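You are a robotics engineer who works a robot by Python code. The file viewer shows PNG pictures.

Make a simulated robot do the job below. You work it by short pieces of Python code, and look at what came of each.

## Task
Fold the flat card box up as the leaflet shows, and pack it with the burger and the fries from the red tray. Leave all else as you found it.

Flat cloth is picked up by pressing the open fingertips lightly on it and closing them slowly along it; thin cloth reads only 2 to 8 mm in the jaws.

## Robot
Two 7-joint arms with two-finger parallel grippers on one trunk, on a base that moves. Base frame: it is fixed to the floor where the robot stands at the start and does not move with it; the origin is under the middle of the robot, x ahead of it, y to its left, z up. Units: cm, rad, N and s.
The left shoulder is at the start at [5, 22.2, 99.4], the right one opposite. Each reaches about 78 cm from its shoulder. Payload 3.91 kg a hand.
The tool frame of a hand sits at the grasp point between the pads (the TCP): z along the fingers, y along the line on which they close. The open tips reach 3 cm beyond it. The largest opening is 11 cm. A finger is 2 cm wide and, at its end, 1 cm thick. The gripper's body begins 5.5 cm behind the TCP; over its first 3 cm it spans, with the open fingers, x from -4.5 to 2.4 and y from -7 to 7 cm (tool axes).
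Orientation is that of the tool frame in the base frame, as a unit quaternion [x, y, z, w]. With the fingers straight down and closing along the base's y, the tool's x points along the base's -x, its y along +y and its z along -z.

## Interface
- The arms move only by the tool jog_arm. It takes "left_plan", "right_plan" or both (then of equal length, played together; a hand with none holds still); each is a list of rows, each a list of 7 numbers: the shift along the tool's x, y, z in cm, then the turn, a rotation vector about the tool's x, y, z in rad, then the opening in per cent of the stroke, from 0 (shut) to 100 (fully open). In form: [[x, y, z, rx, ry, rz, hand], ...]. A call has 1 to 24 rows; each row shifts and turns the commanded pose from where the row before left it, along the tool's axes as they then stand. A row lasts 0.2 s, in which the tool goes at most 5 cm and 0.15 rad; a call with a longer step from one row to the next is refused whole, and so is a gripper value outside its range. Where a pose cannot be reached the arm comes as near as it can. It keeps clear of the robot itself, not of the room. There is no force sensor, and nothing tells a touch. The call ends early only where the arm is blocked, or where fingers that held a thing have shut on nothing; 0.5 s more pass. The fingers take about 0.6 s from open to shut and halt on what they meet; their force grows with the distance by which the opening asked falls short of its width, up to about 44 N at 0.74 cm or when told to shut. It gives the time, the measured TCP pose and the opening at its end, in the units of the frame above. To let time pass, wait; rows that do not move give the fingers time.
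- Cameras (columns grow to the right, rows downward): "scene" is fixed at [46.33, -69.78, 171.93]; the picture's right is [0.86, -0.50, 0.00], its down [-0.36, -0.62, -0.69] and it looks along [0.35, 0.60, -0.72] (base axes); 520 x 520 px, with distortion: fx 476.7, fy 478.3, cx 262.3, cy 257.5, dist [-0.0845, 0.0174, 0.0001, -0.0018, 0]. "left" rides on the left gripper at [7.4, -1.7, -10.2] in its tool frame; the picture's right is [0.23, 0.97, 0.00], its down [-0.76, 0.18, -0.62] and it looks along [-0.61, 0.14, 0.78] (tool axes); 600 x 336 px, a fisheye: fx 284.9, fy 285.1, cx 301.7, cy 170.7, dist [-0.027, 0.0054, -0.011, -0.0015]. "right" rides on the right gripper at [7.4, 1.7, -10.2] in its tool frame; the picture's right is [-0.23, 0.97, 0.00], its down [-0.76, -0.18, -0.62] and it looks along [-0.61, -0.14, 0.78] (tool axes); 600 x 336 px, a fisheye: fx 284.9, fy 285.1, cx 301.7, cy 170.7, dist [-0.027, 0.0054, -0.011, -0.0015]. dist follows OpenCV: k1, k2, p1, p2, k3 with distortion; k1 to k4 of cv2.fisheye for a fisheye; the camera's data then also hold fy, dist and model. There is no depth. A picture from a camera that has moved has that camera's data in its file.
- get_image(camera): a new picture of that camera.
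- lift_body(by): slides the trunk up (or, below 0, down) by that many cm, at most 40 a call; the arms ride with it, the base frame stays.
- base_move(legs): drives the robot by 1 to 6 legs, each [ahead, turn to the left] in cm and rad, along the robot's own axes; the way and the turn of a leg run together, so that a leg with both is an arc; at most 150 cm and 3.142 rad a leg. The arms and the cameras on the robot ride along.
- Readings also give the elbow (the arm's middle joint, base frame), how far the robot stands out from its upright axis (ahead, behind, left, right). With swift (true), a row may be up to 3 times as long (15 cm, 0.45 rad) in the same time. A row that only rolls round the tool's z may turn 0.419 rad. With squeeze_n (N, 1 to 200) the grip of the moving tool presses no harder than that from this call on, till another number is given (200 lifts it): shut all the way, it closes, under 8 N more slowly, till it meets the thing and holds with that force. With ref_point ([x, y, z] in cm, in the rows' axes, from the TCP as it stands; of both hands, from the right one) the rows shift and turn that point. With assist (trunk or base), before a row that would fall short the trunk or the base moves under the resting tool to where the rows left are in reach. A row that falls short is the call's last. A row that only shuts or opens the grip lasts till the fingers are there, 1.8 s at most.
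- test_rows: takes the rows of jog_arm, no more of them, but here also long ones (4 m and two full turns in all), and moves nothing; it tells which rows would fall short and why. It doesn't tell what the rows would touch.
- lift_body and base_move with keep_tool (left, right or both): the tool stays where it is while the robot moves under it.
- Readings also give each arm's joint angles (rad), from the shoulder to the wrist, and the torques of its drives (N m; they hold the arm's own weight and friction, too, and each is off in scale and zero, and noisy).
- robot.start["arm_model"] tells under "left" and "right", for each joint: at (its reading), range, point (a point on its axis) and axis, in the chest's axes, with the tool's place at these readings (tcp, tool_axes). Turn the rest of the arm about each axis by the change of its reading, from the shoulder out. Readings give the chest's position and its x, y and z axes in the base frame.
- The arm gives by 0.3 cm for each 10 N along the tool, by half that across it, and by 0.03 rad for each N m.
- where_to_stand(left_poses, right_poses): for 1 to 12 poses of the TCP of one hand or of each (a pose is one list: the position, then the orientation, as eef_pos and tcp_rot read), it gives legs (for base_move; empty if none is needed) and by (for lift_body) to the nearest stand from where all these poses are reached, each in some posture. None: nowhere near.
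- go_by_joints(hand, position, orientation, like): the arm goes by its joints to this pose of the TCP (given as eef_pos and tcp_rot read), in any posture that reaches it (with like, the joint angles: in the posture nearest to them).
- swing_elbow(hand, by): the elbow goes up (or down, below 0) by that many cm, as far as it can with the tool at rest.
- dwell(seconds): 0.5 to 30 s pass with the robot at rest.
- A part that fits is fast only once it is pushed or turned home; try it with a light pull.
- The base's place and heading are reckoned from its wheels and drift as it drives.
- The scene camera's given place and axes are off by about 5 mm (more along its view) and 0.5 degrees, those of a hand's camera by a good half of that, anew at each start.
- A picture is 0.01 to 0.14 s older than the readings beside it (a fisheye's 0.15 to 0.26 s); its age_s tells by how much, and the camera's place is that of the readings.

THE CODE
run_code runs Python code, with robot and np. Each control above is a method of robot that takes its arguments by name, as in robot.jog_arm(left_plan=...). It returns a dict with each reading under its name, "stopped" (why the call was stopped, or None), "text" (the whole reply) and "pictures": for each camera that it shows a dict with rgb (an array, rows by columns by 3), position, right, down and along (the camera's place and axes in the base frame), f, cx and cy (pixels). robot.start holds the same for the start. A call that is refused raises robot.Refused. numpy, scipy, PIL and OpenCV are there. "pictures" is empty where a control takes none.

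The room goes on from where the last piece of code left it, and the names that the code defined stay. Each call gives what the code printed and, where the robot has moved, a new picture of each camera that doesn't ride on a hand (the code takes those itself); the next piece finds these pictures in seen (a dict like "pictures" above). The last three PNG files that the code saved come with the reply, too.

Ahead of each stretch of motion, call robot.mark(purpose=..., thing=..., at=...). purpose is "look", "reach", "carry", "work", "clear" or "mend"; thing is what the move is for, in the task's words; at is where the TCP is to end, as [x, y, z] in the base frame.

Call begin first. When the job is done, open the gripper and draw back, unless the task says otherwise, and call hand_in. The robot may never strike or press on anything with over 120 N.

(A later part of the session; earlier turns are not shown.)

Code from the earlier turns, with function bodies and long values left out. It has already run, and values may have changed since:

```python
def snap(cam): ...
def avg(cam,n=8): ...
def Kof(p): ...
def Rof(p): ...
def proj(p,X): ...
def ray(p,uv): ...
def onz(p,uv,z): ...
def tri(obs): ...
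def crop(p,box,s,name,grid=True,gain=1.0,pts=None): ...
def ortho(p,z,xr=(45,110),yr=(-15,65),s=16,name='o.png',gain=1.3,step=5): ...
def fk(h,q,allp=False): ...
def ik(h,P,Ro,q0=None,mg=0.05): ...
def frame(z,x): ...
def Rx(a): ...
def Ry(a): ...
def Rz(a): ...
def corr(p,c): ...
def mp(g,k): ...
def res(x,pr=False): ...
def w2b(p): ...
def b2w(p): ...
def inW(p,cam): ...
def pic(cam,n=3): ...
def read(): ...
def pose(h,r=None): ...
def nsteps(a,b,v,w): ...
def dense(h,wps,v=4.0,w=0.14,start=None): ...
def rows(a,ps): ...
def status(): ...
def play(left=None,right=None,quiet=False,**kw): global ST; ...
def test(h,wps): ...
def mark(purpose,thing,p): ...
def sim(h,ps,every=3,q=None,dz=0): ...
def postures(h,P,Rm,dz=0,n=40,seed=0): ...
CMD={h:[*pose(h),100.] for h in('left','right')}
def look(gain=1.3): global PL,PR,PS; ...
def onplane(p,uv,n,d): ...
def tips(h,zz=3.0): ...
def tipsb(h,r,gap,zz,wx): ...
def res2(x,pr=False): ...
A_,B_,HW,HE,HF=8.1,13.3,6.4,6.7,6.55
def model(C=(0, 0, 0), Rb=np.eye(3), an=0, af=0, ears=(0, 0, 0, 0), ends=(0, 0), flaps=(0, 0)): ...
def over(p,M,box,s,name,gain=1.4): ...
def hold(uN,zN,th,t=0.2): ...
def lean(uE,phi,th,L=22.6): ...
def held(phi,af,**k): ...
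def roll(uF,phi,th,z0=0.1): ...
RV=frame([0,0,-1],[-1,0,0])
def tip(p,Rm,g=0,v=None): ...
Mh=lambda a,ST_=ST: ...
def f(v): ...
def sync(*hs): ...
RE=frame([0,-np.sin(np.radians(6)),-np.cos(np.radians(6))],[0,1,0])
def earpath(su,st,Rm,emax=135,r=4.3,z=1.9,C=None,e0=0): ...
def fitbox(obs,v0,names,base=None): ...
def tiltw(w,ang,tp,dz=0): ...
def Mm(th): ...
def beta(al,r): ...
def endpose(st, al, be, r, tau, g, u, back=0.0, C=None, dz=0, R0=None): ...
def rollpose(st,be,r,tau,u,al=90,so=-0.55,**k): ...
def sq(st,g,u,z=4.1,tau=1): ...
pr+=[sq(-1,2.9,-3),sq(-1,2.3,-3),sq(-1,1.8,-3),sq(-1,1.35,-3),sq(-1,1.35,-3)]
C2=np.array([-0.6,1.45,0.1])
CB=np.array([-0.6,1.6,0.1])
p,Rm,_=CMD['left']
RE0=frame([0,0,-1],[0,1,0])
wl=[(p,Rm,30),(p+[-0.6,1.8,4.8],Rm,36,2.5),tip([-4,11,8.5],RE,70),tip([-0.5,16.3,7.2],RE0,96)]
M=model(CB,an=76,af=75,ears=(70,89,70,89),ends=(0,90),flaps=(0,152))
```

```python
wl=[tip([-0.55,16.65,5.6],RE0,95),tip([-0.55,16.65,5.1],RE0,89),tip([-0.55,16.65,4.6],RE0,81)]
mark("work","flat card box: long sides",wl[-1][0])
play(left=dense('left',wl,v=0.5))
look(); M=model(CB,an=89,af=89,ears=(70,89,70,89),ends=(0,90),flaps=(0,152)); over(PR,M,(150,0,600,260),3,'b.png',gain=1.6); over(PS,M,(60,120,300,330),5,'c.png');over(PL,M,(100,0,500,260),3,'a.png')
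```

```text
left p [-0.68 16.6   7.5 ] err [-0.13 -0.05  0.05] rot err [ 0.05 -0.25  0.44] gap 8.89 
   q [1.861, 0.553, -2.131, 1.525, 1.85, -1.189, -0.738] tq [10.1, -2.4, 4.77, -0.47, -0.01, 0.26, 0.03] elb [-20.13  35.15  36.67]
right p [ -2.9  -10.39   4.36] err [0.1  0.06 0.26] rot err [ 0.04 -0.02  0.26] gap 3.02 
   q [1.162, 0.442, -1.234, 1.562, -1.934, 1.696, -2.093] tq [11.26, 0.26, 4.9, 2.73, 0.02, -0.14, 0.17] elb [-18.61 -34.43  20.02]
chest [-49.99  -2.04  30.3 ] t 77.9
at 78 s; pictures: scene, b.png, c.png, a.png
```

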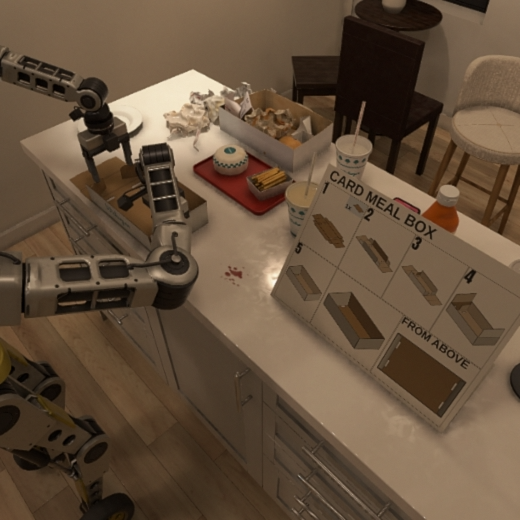

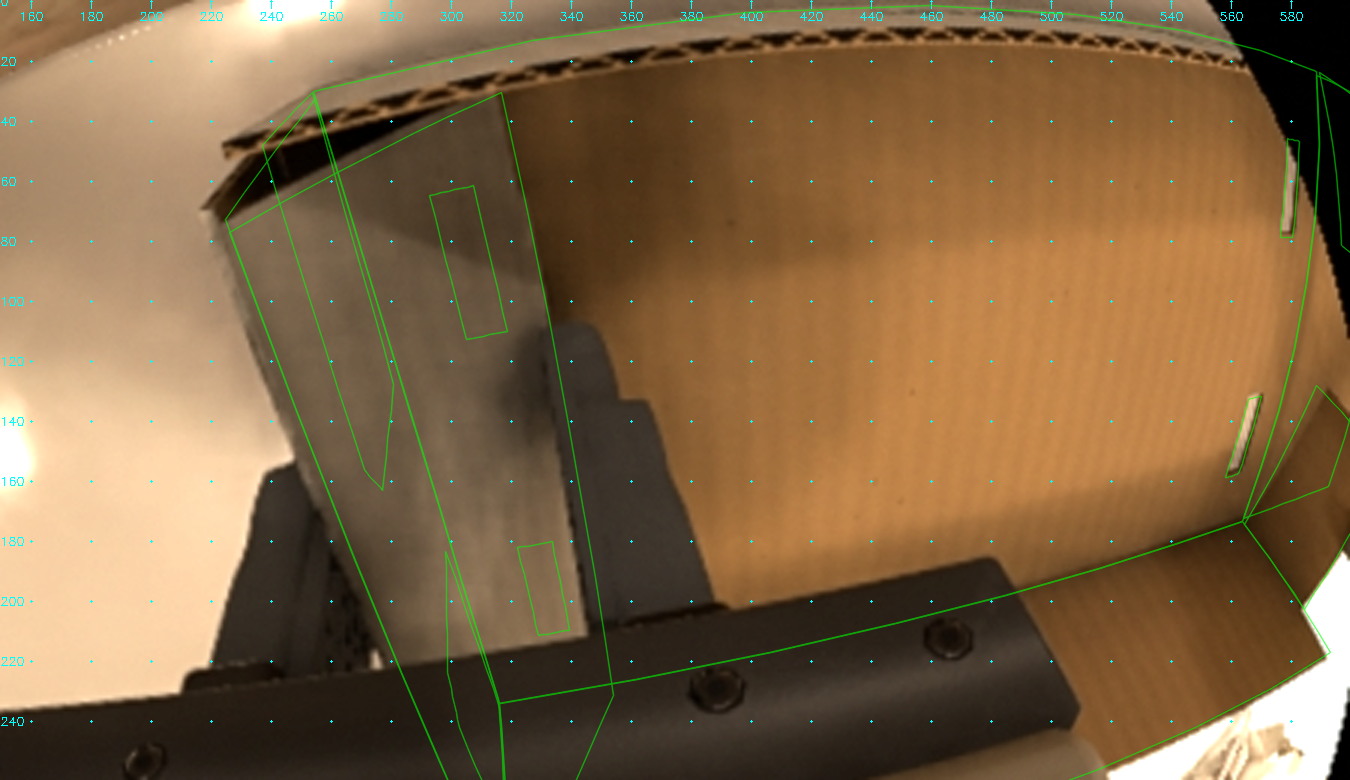

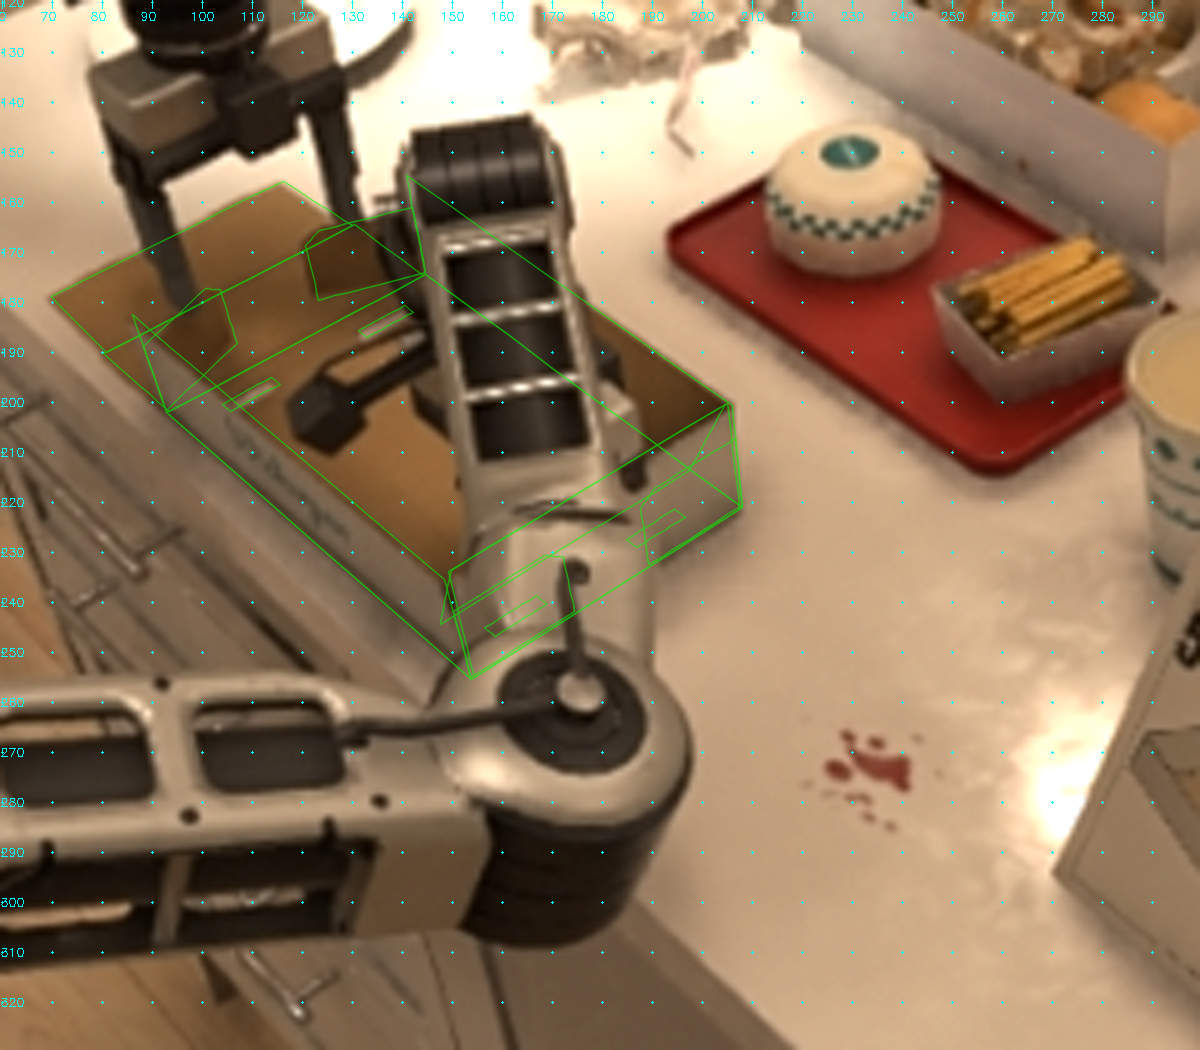

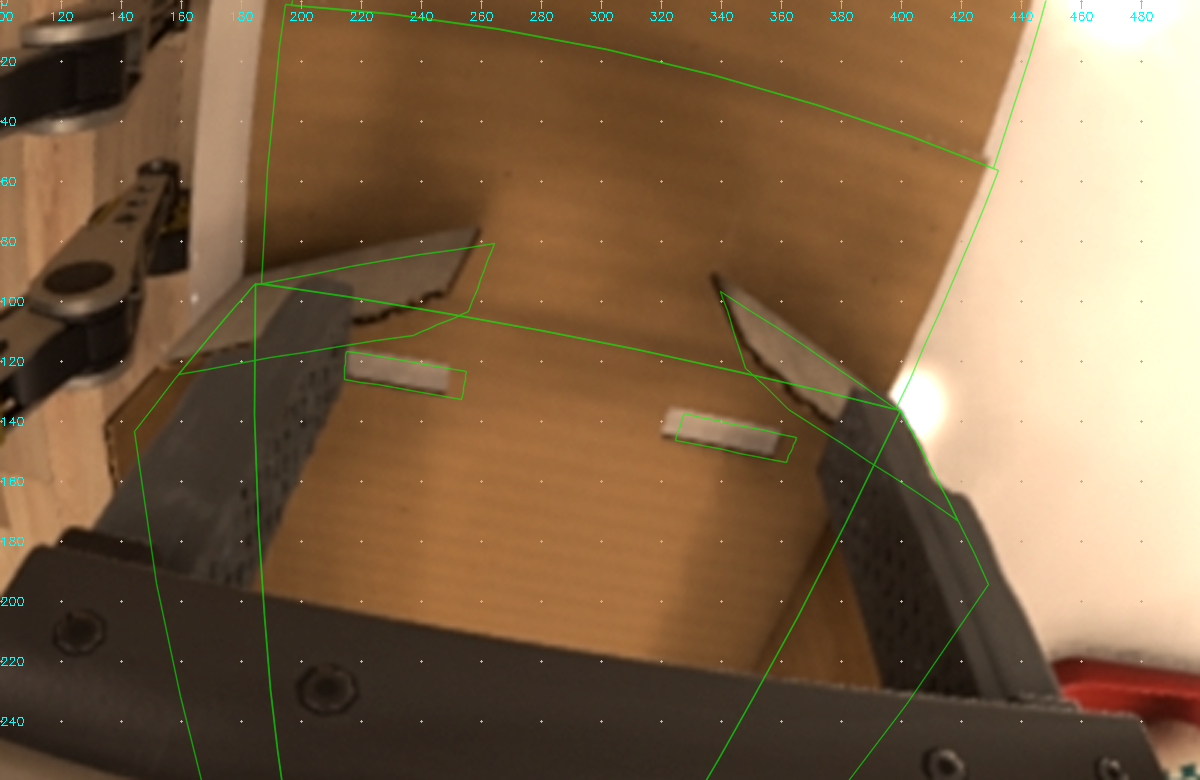

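```python
def sq(st,g,u,z=4.0,tau=1,gc=None): return ([u,CB[1]+st*(B_-((gc or g)/2-0.12)),z],Rx(-st*tau)@RV,g/11*100)
pr=[sq(-1,2.5,-3),sq(-1,2.0,-3),sq(-1,1.6,-3),sq(-1,1.25,-3,gc=1.5),sq(-1,1.25,-3,gc=1.5)]
mark("work","flat card box: right end flap",pr[-1][0])
play(right=dense('right',pr,v=1.0),squeeze_n=18)
look(); M=model(CB,an=89,af=89,ears=(70,89,70,89),ends=(0,90),flaps=(0,165)); over(PR,M,(150,0,600,260),3,'b.png',gain=1.8); over(PS,M,(60,120,300,330),5,'c.png');over(PL,M,(100,0,500,260),3,'a.png')
```

```text
left p [-0.76 16.53  7.49] err [-0.21 -0.12  0.04] rot err [-0.02 -0.16  0.44] gap 8.9 
   q [1.859, 0.553, -2.131, 1.525, 1.85, -1.187, -0.737] tq [11.11, -1.55, 4.68, -0.22, -0.1, 0.07, 0.01] elb [-20.13  35.15  36.67]
right p [ -2.86 -10.9    4.19] err [0.14 0.17 0.19] rot err [ 0.38 -0.06  0.38] gap 1.61 
   q [1.157, 0.461, -1.23, 1.569, -1.929, 1.688, -2.107] tq [10.58, 1.75, 4.38, 2.37, -0.13, 0.69, 0.04] elb [-19.   -35.18  19.62]
chest [-49.99  -2.02  30.29] t 79.8
at 80 s; pictures: scene, b.png, c.png, a.png
```

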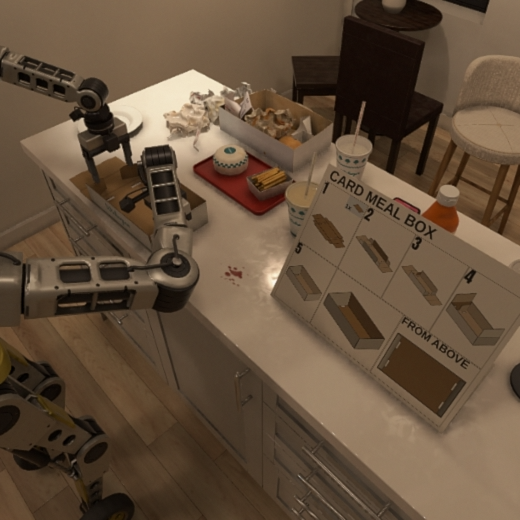

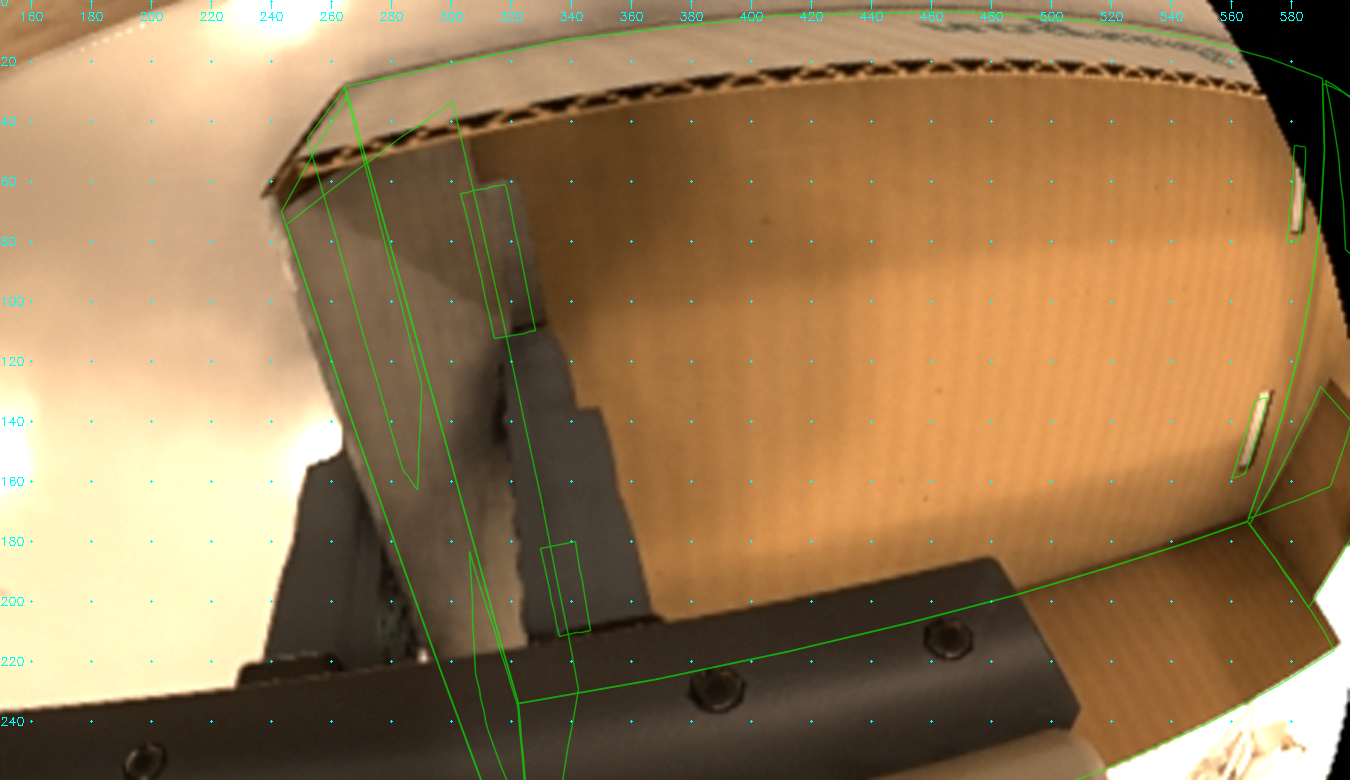

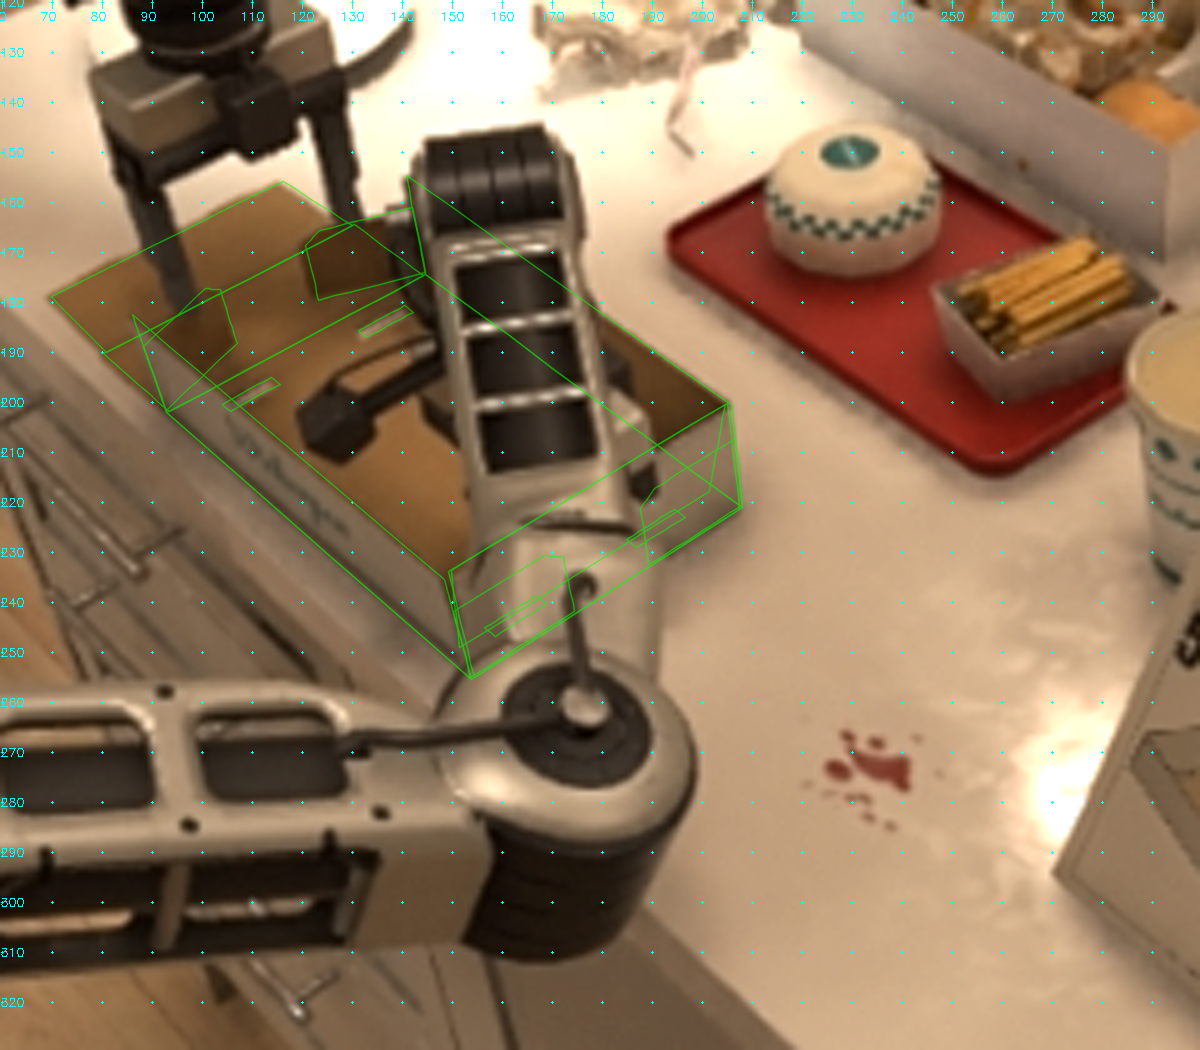

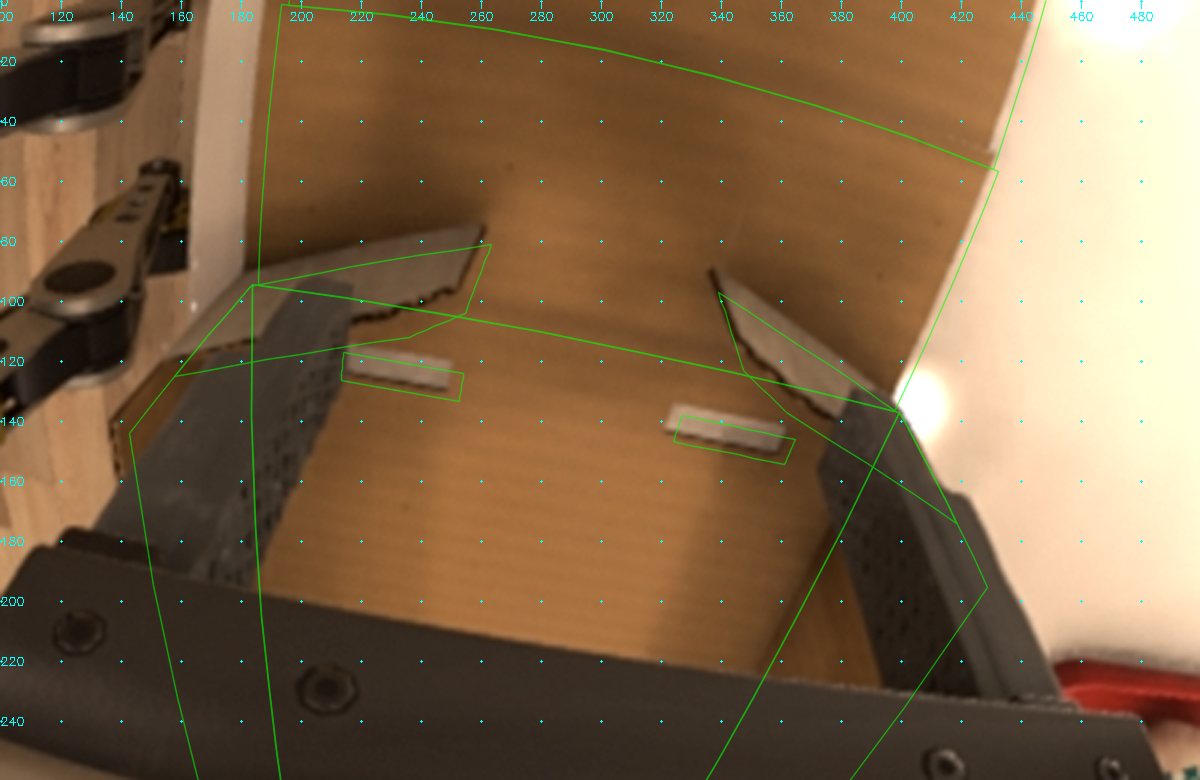

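```python
p,Rm,_=CMD['right']
mark("clear","flat card box: right end flap",p+[0,0.3,1])
play(right=dense('right',[(p+[0,0.25,0],Rm,27),(p+[0,0.35,1.0],Rm,33)]),squeeze_n=200)
look(); M=model(CB,an=89,af=89,ears=(70,89,70,89),ends=(0,90),flaps=(0,165)); crop(PR,(200,0,420,230),5,'b.png',gain=2); over(PS,M,(60,120,300,330),5,'c.png')
```

```text
left p [-0.77 16.52  7.49] err [-0.22 -0.13  0.04] rot err [-0.02 -0.16  0.44] gap 8.9 
   q [1.859, 0.553, -2.131, 1.525, 1.85, -1.187, -0.737] tq [11.05, -1.68, 4.86, -0.35, -0.05, 0.12, 0.05] elb [-20.47  35.07  36.67]
right p [ -2.71 -10.92   5.1 ] err [ 0.29 -0.2   0.1 ] rot err [ 0.02 -0.13  0.38] gap 3.6 
   q [1.178, 0.454, -1.225, 1.571, -1.918, 1.71, -2.098] tq [11.9, 0.42, 5.13, 2.78, 0.14, 0.06, 0.12] elb [-18.37 -34.94  20.  ]
chest [-49.98  -2.04  30.29] t 80.8
at 81 s; pictures: scene, a.png, b.png, c.png
```

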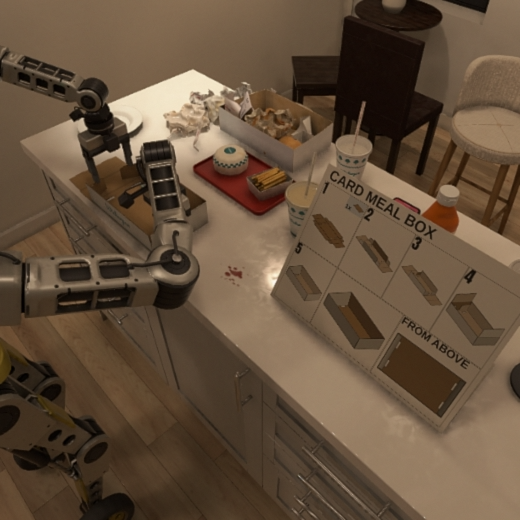

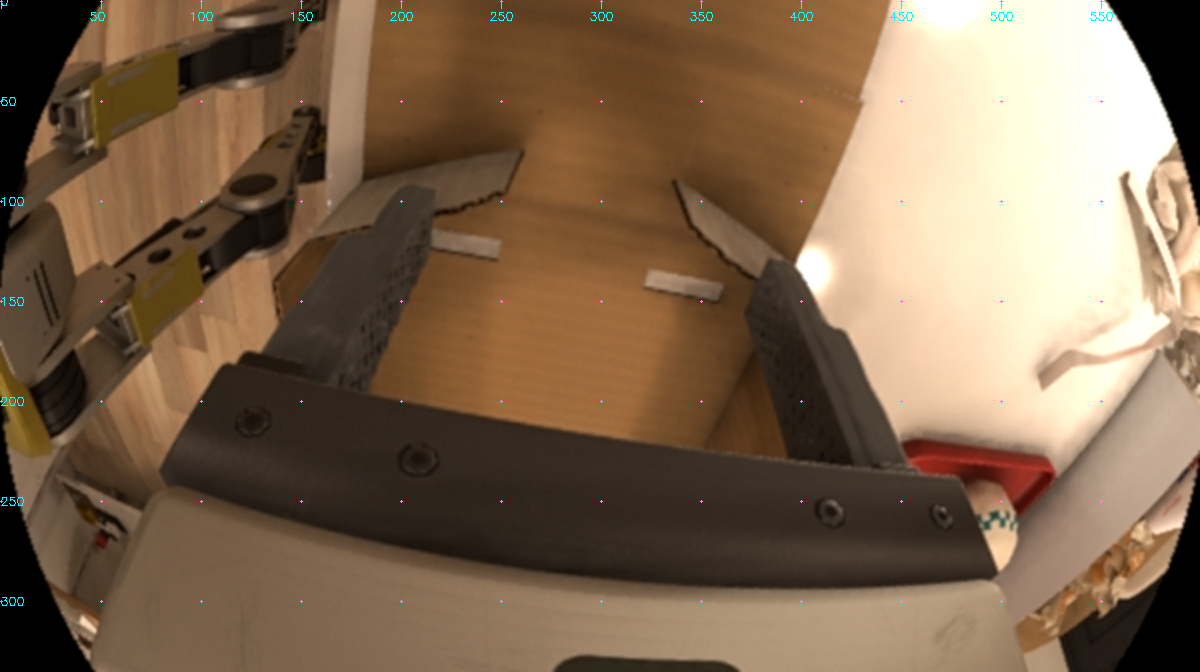

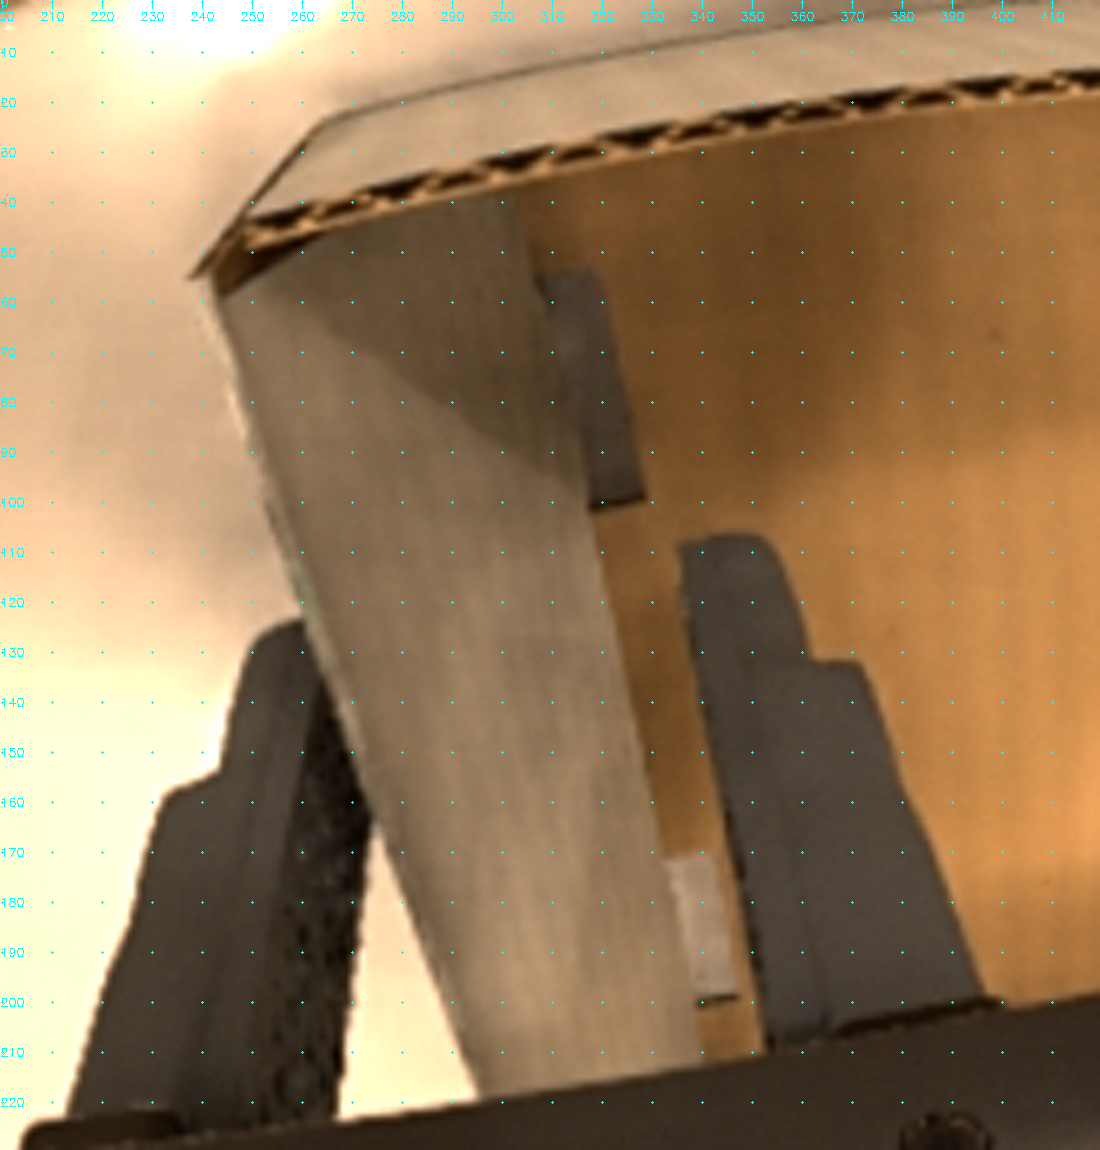

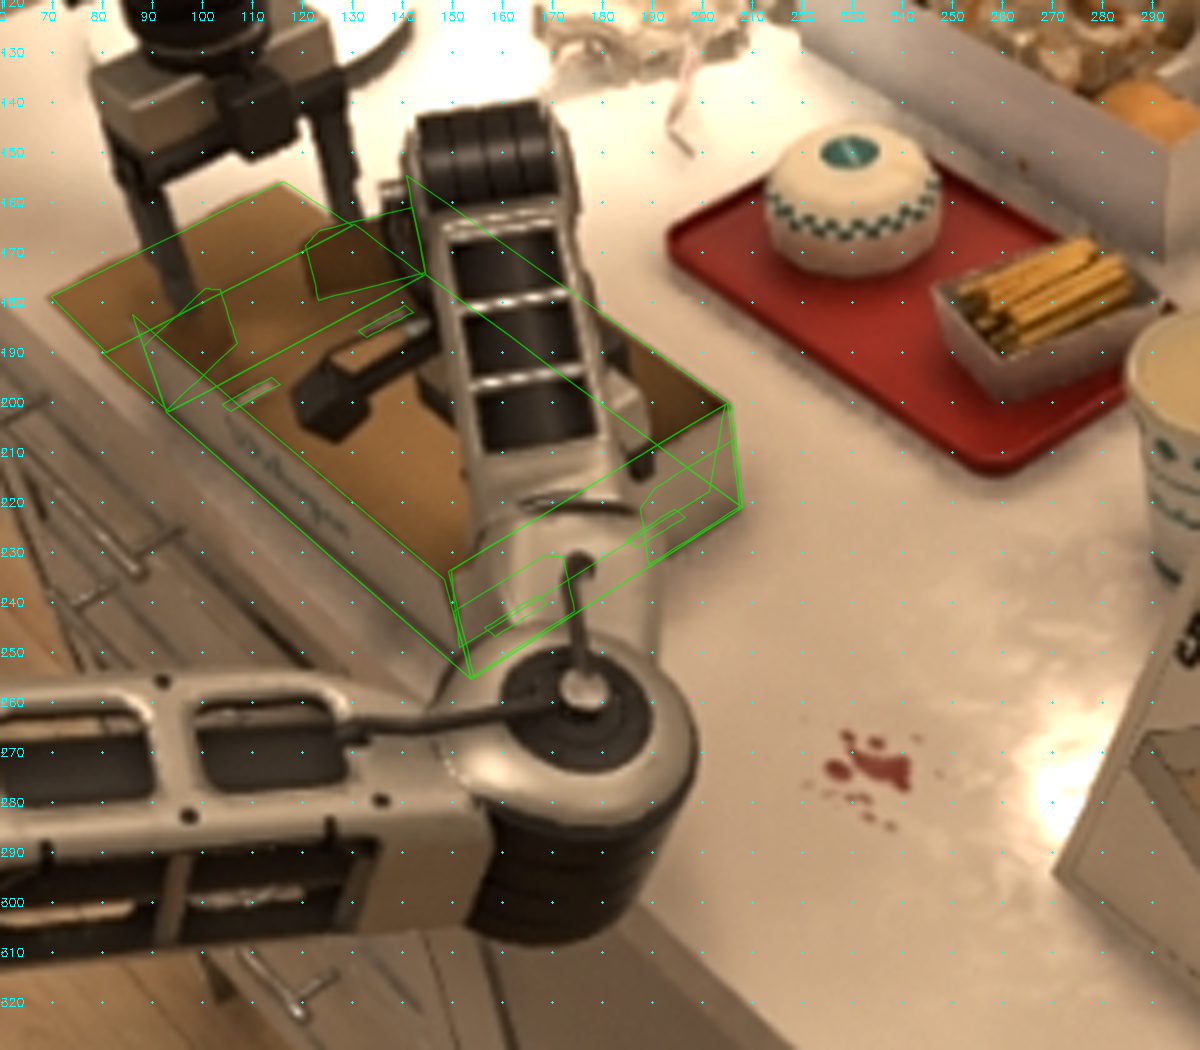

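```python
CB=np.array([-0.7,1.65,0.1]); UN=CB[0]-A_
RQ=Rx(24)@frame([0,0,-1],[0,1,0])
def holdr(uN,zN,th,t=1.0,g=0): return (np.array([uN,t,zN])+Ry(th)@np.array([-5.3,0,0]),Ry(th-90)@RQ,g)
p,Rm,_=CMD['right']; b=holdr(UN-0.1,0.1,88)
wr=[(p+[0,0,5.8],Rm,33),(b[0]-b[1][:,2]*6,b[1],30)]
test('right',wr+[b,holdr(UN,3.8,88)])
mark("reach","flat card box: near long side",b[0])
play(right=dense('right',wr))
PR=pic('right');M=model(CB,an=88,af=88,ears=(70,89,70,89),ends=(0,90),flaps=(0,165));over(PR,M,(100,0,550,260),3,'b.png')
```

```text
every row is in reach
left p [-0.77 16.52  7.49] err [-0.22 -0.13  0.04] rot err [-0.02 -0.16  0.44] gap 8.9 
   q [1.857, 0.552, -2.133, 1.525, 1.85, -1.185, -0.737] tq [10.97, -1.61, 4.86, -0.35, -0.05, 0.14, 0.04] elb [-20.27  34.87  36.63]
right p [-9.07 -1.41 11.11] err [0.21 0.03 0.24] rot err [ 0.1  -0.19 -0.01] gap 3.29 
   q [1.134, 0.454, -1.122, 1.871, -1.81, 1.492, -0.272] tq [9.91, 0.02, 5.34, 2.55, 0.08, -0.52, 0.07] elb [-19.11 -34.82  19.52]
chest [-50.02  -1.97  30.29] t 84.0
at 84 s; pictures: scene, b.png
```

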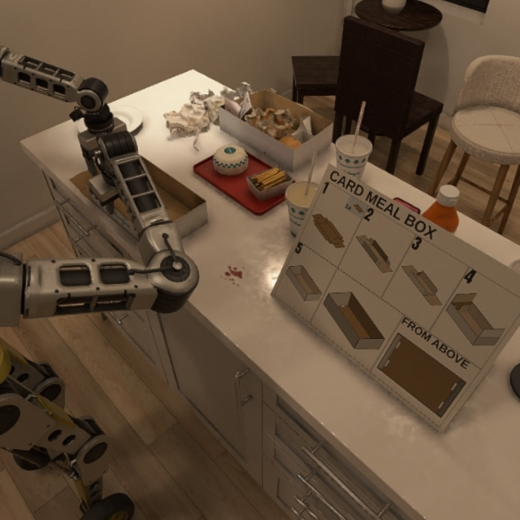

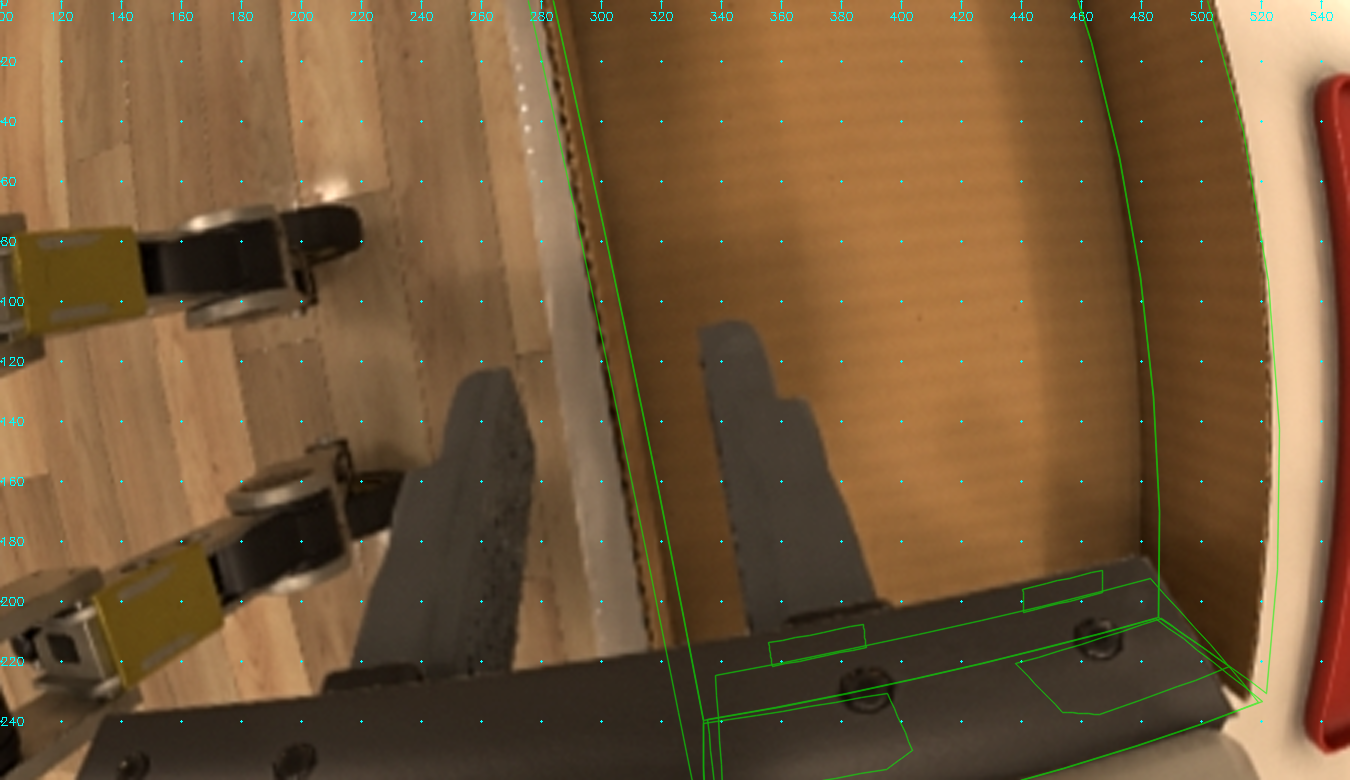

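```python
q=onz(PR,[(283.5,2),(295.5,84),(317,214),(504,2),(522,120),(517,225)],6.5);print(q)
yw=-np.degrees(np.arctan2(q[0,0]-q[2,0],q[0,1]-q[2,1]));print(yw)
PL=pic('left');print(onz(PL,[(232,121.5),(341.5,142.5)],0.1))
PS=pic('scene');over(PS,M,(60,120,300,330),5,'c.png')
```

```text
[[ -8.56   7.92   6.5 ]
 [ -8.93   2.46   6.5 ]
 [ -9.29  -6.05   6.5 ]
 [  7.77   6.85   6.5 ]
 [  7.3   -2.26   6.5 ]
 [  6.98 -10.93   6.5 ]]
-2.9938174835750653
[[-4.91 13.3   0.1 ]
 [ 3.29 13.29  0.1 ]]
at 84 s; pictures: c.png
```

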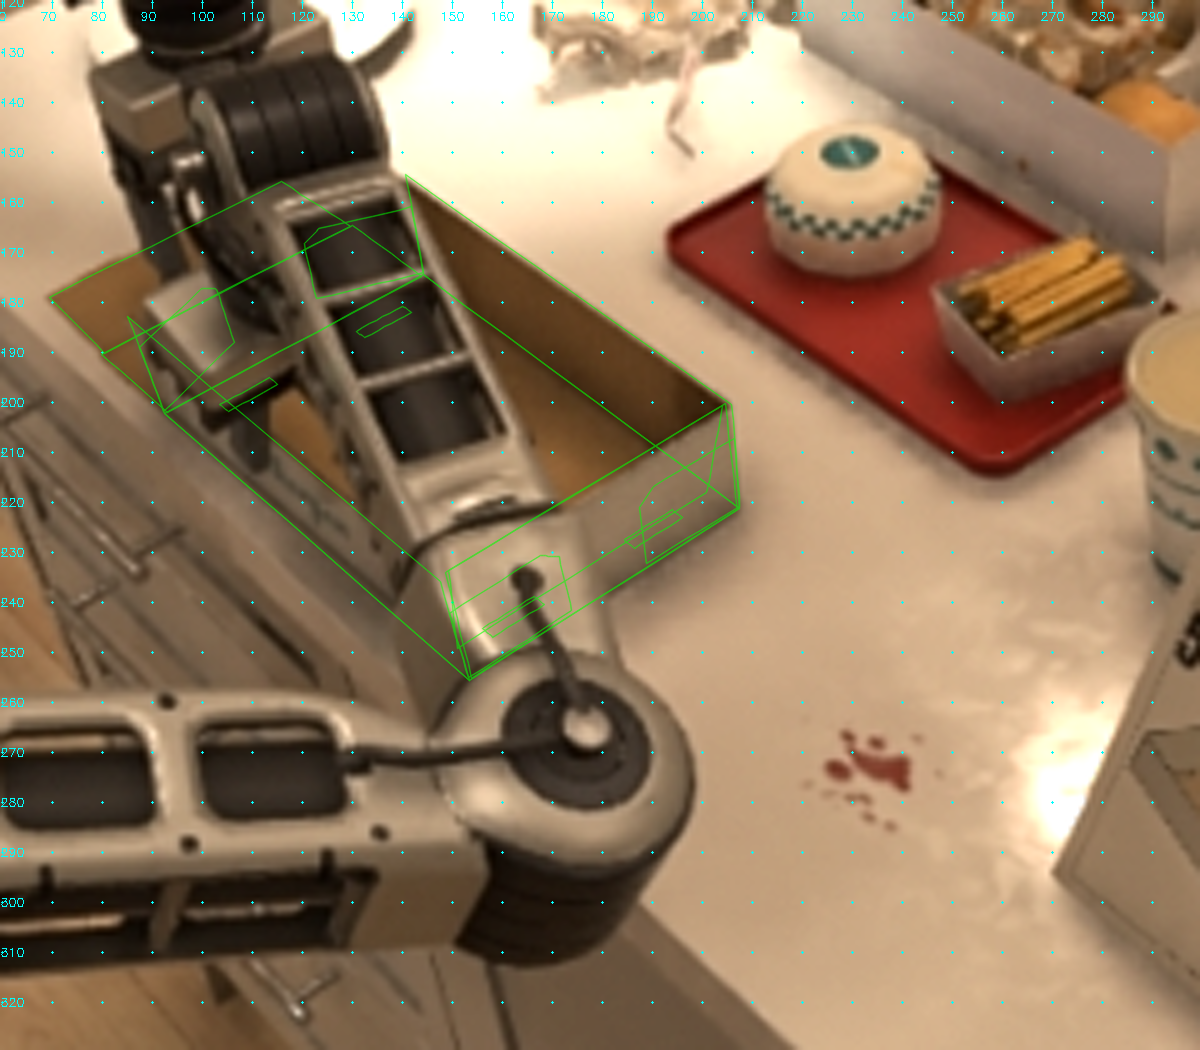

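```python
PR=pic('right');print(PR['age_s']);over(PR,M,(100,0,550,260),3,'b.png')
```

```text
0.24
at 84 s; pictures: b.png
```

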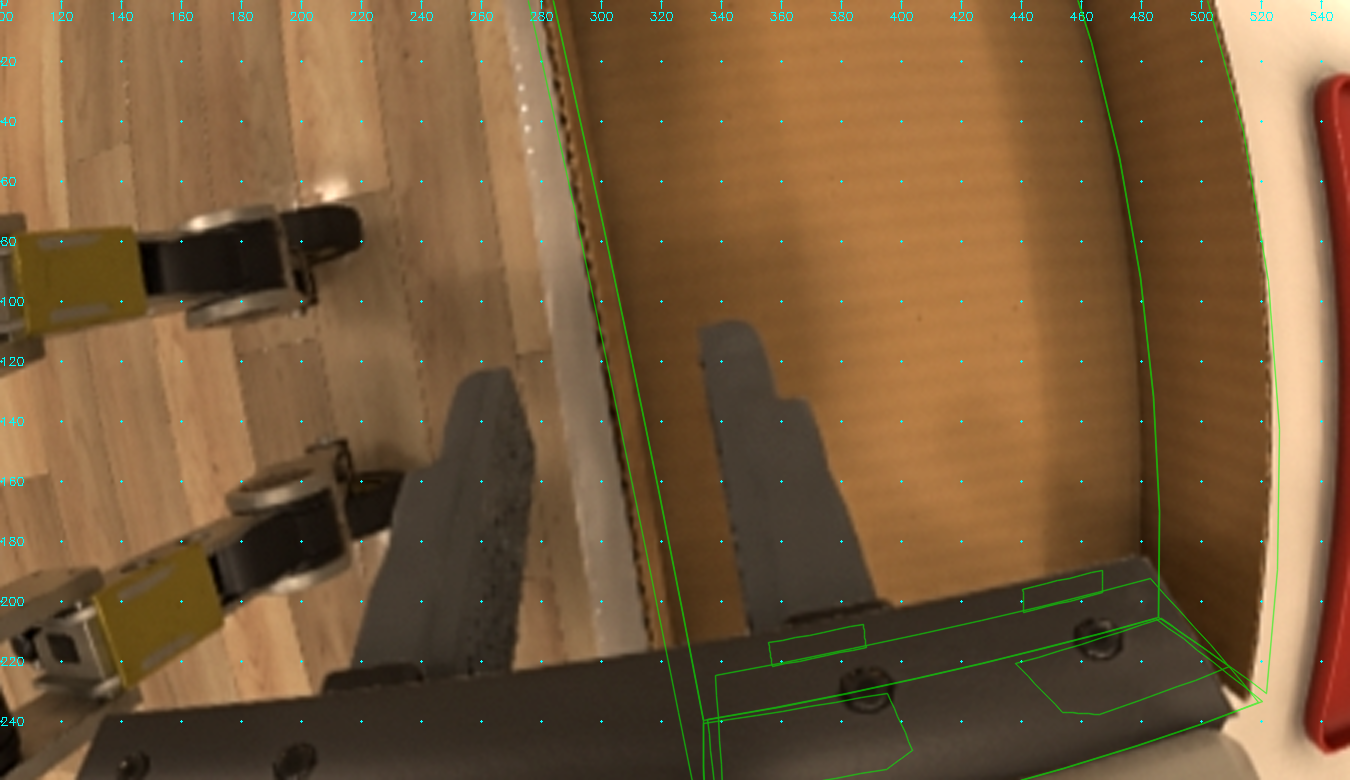

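```python
play(right=dense('right',[(b[0],b[1],22,3),b]),quiet=True)
wl=[tip([-0.55,16.9,5.9],RE0,84),tip([-0.55,19.0,5.6],RE0,87),tip([-0.55,18.8,2.8],RE0,87),tip([-0.55,18.8,2.8],RE0,87)]
mark("reach","flat card box: left ears",wl[-1][0])
play(left=dense('left',wl,v=2))
look(); M=model(CB,an=88,af=88,ears=(70,89,70,89),ends=(0,90),flaps=(0,165)); over(PR,M,(100,0,550,260),3,'b.png',gain=1.8); over(PS,M,(60,120,300,330),5,'c.png');over(PL,M,(100,0,500,260),3,'a.png')
```

```text
left p [-0.75 18.72  5.4 ] err [-0.2  -0.08 -0.25] rot err [-0.02 -0.16  0.44] gap 9.45 
   q [1.829, 0.593, -2.162, 1.52, 1.827, -1.147, -0.778] tq [13.5, -1.22, 6.25, -0.56, -0.13, -0.06, 0.04] elb [-21.13  36.24  35.52]
right p [-8.86  1.17  5.61] err [0.22 0.17 0.21] rot err [0.03 0.05 0.11] gap 0.1 
   q [1.061, 0.384, -1.204, 1.78, -1.92, 1.395, -0.302] tq [10.86, -1.19, 5.29, 3.31, 0.15, -0.43, 0.1] elb [-19.26 -33.11  16.99]
chest [-50.07  -1.97  30.18] t 87.4
at 87 s; pictures: scene, b.png, c.png, a.png
```

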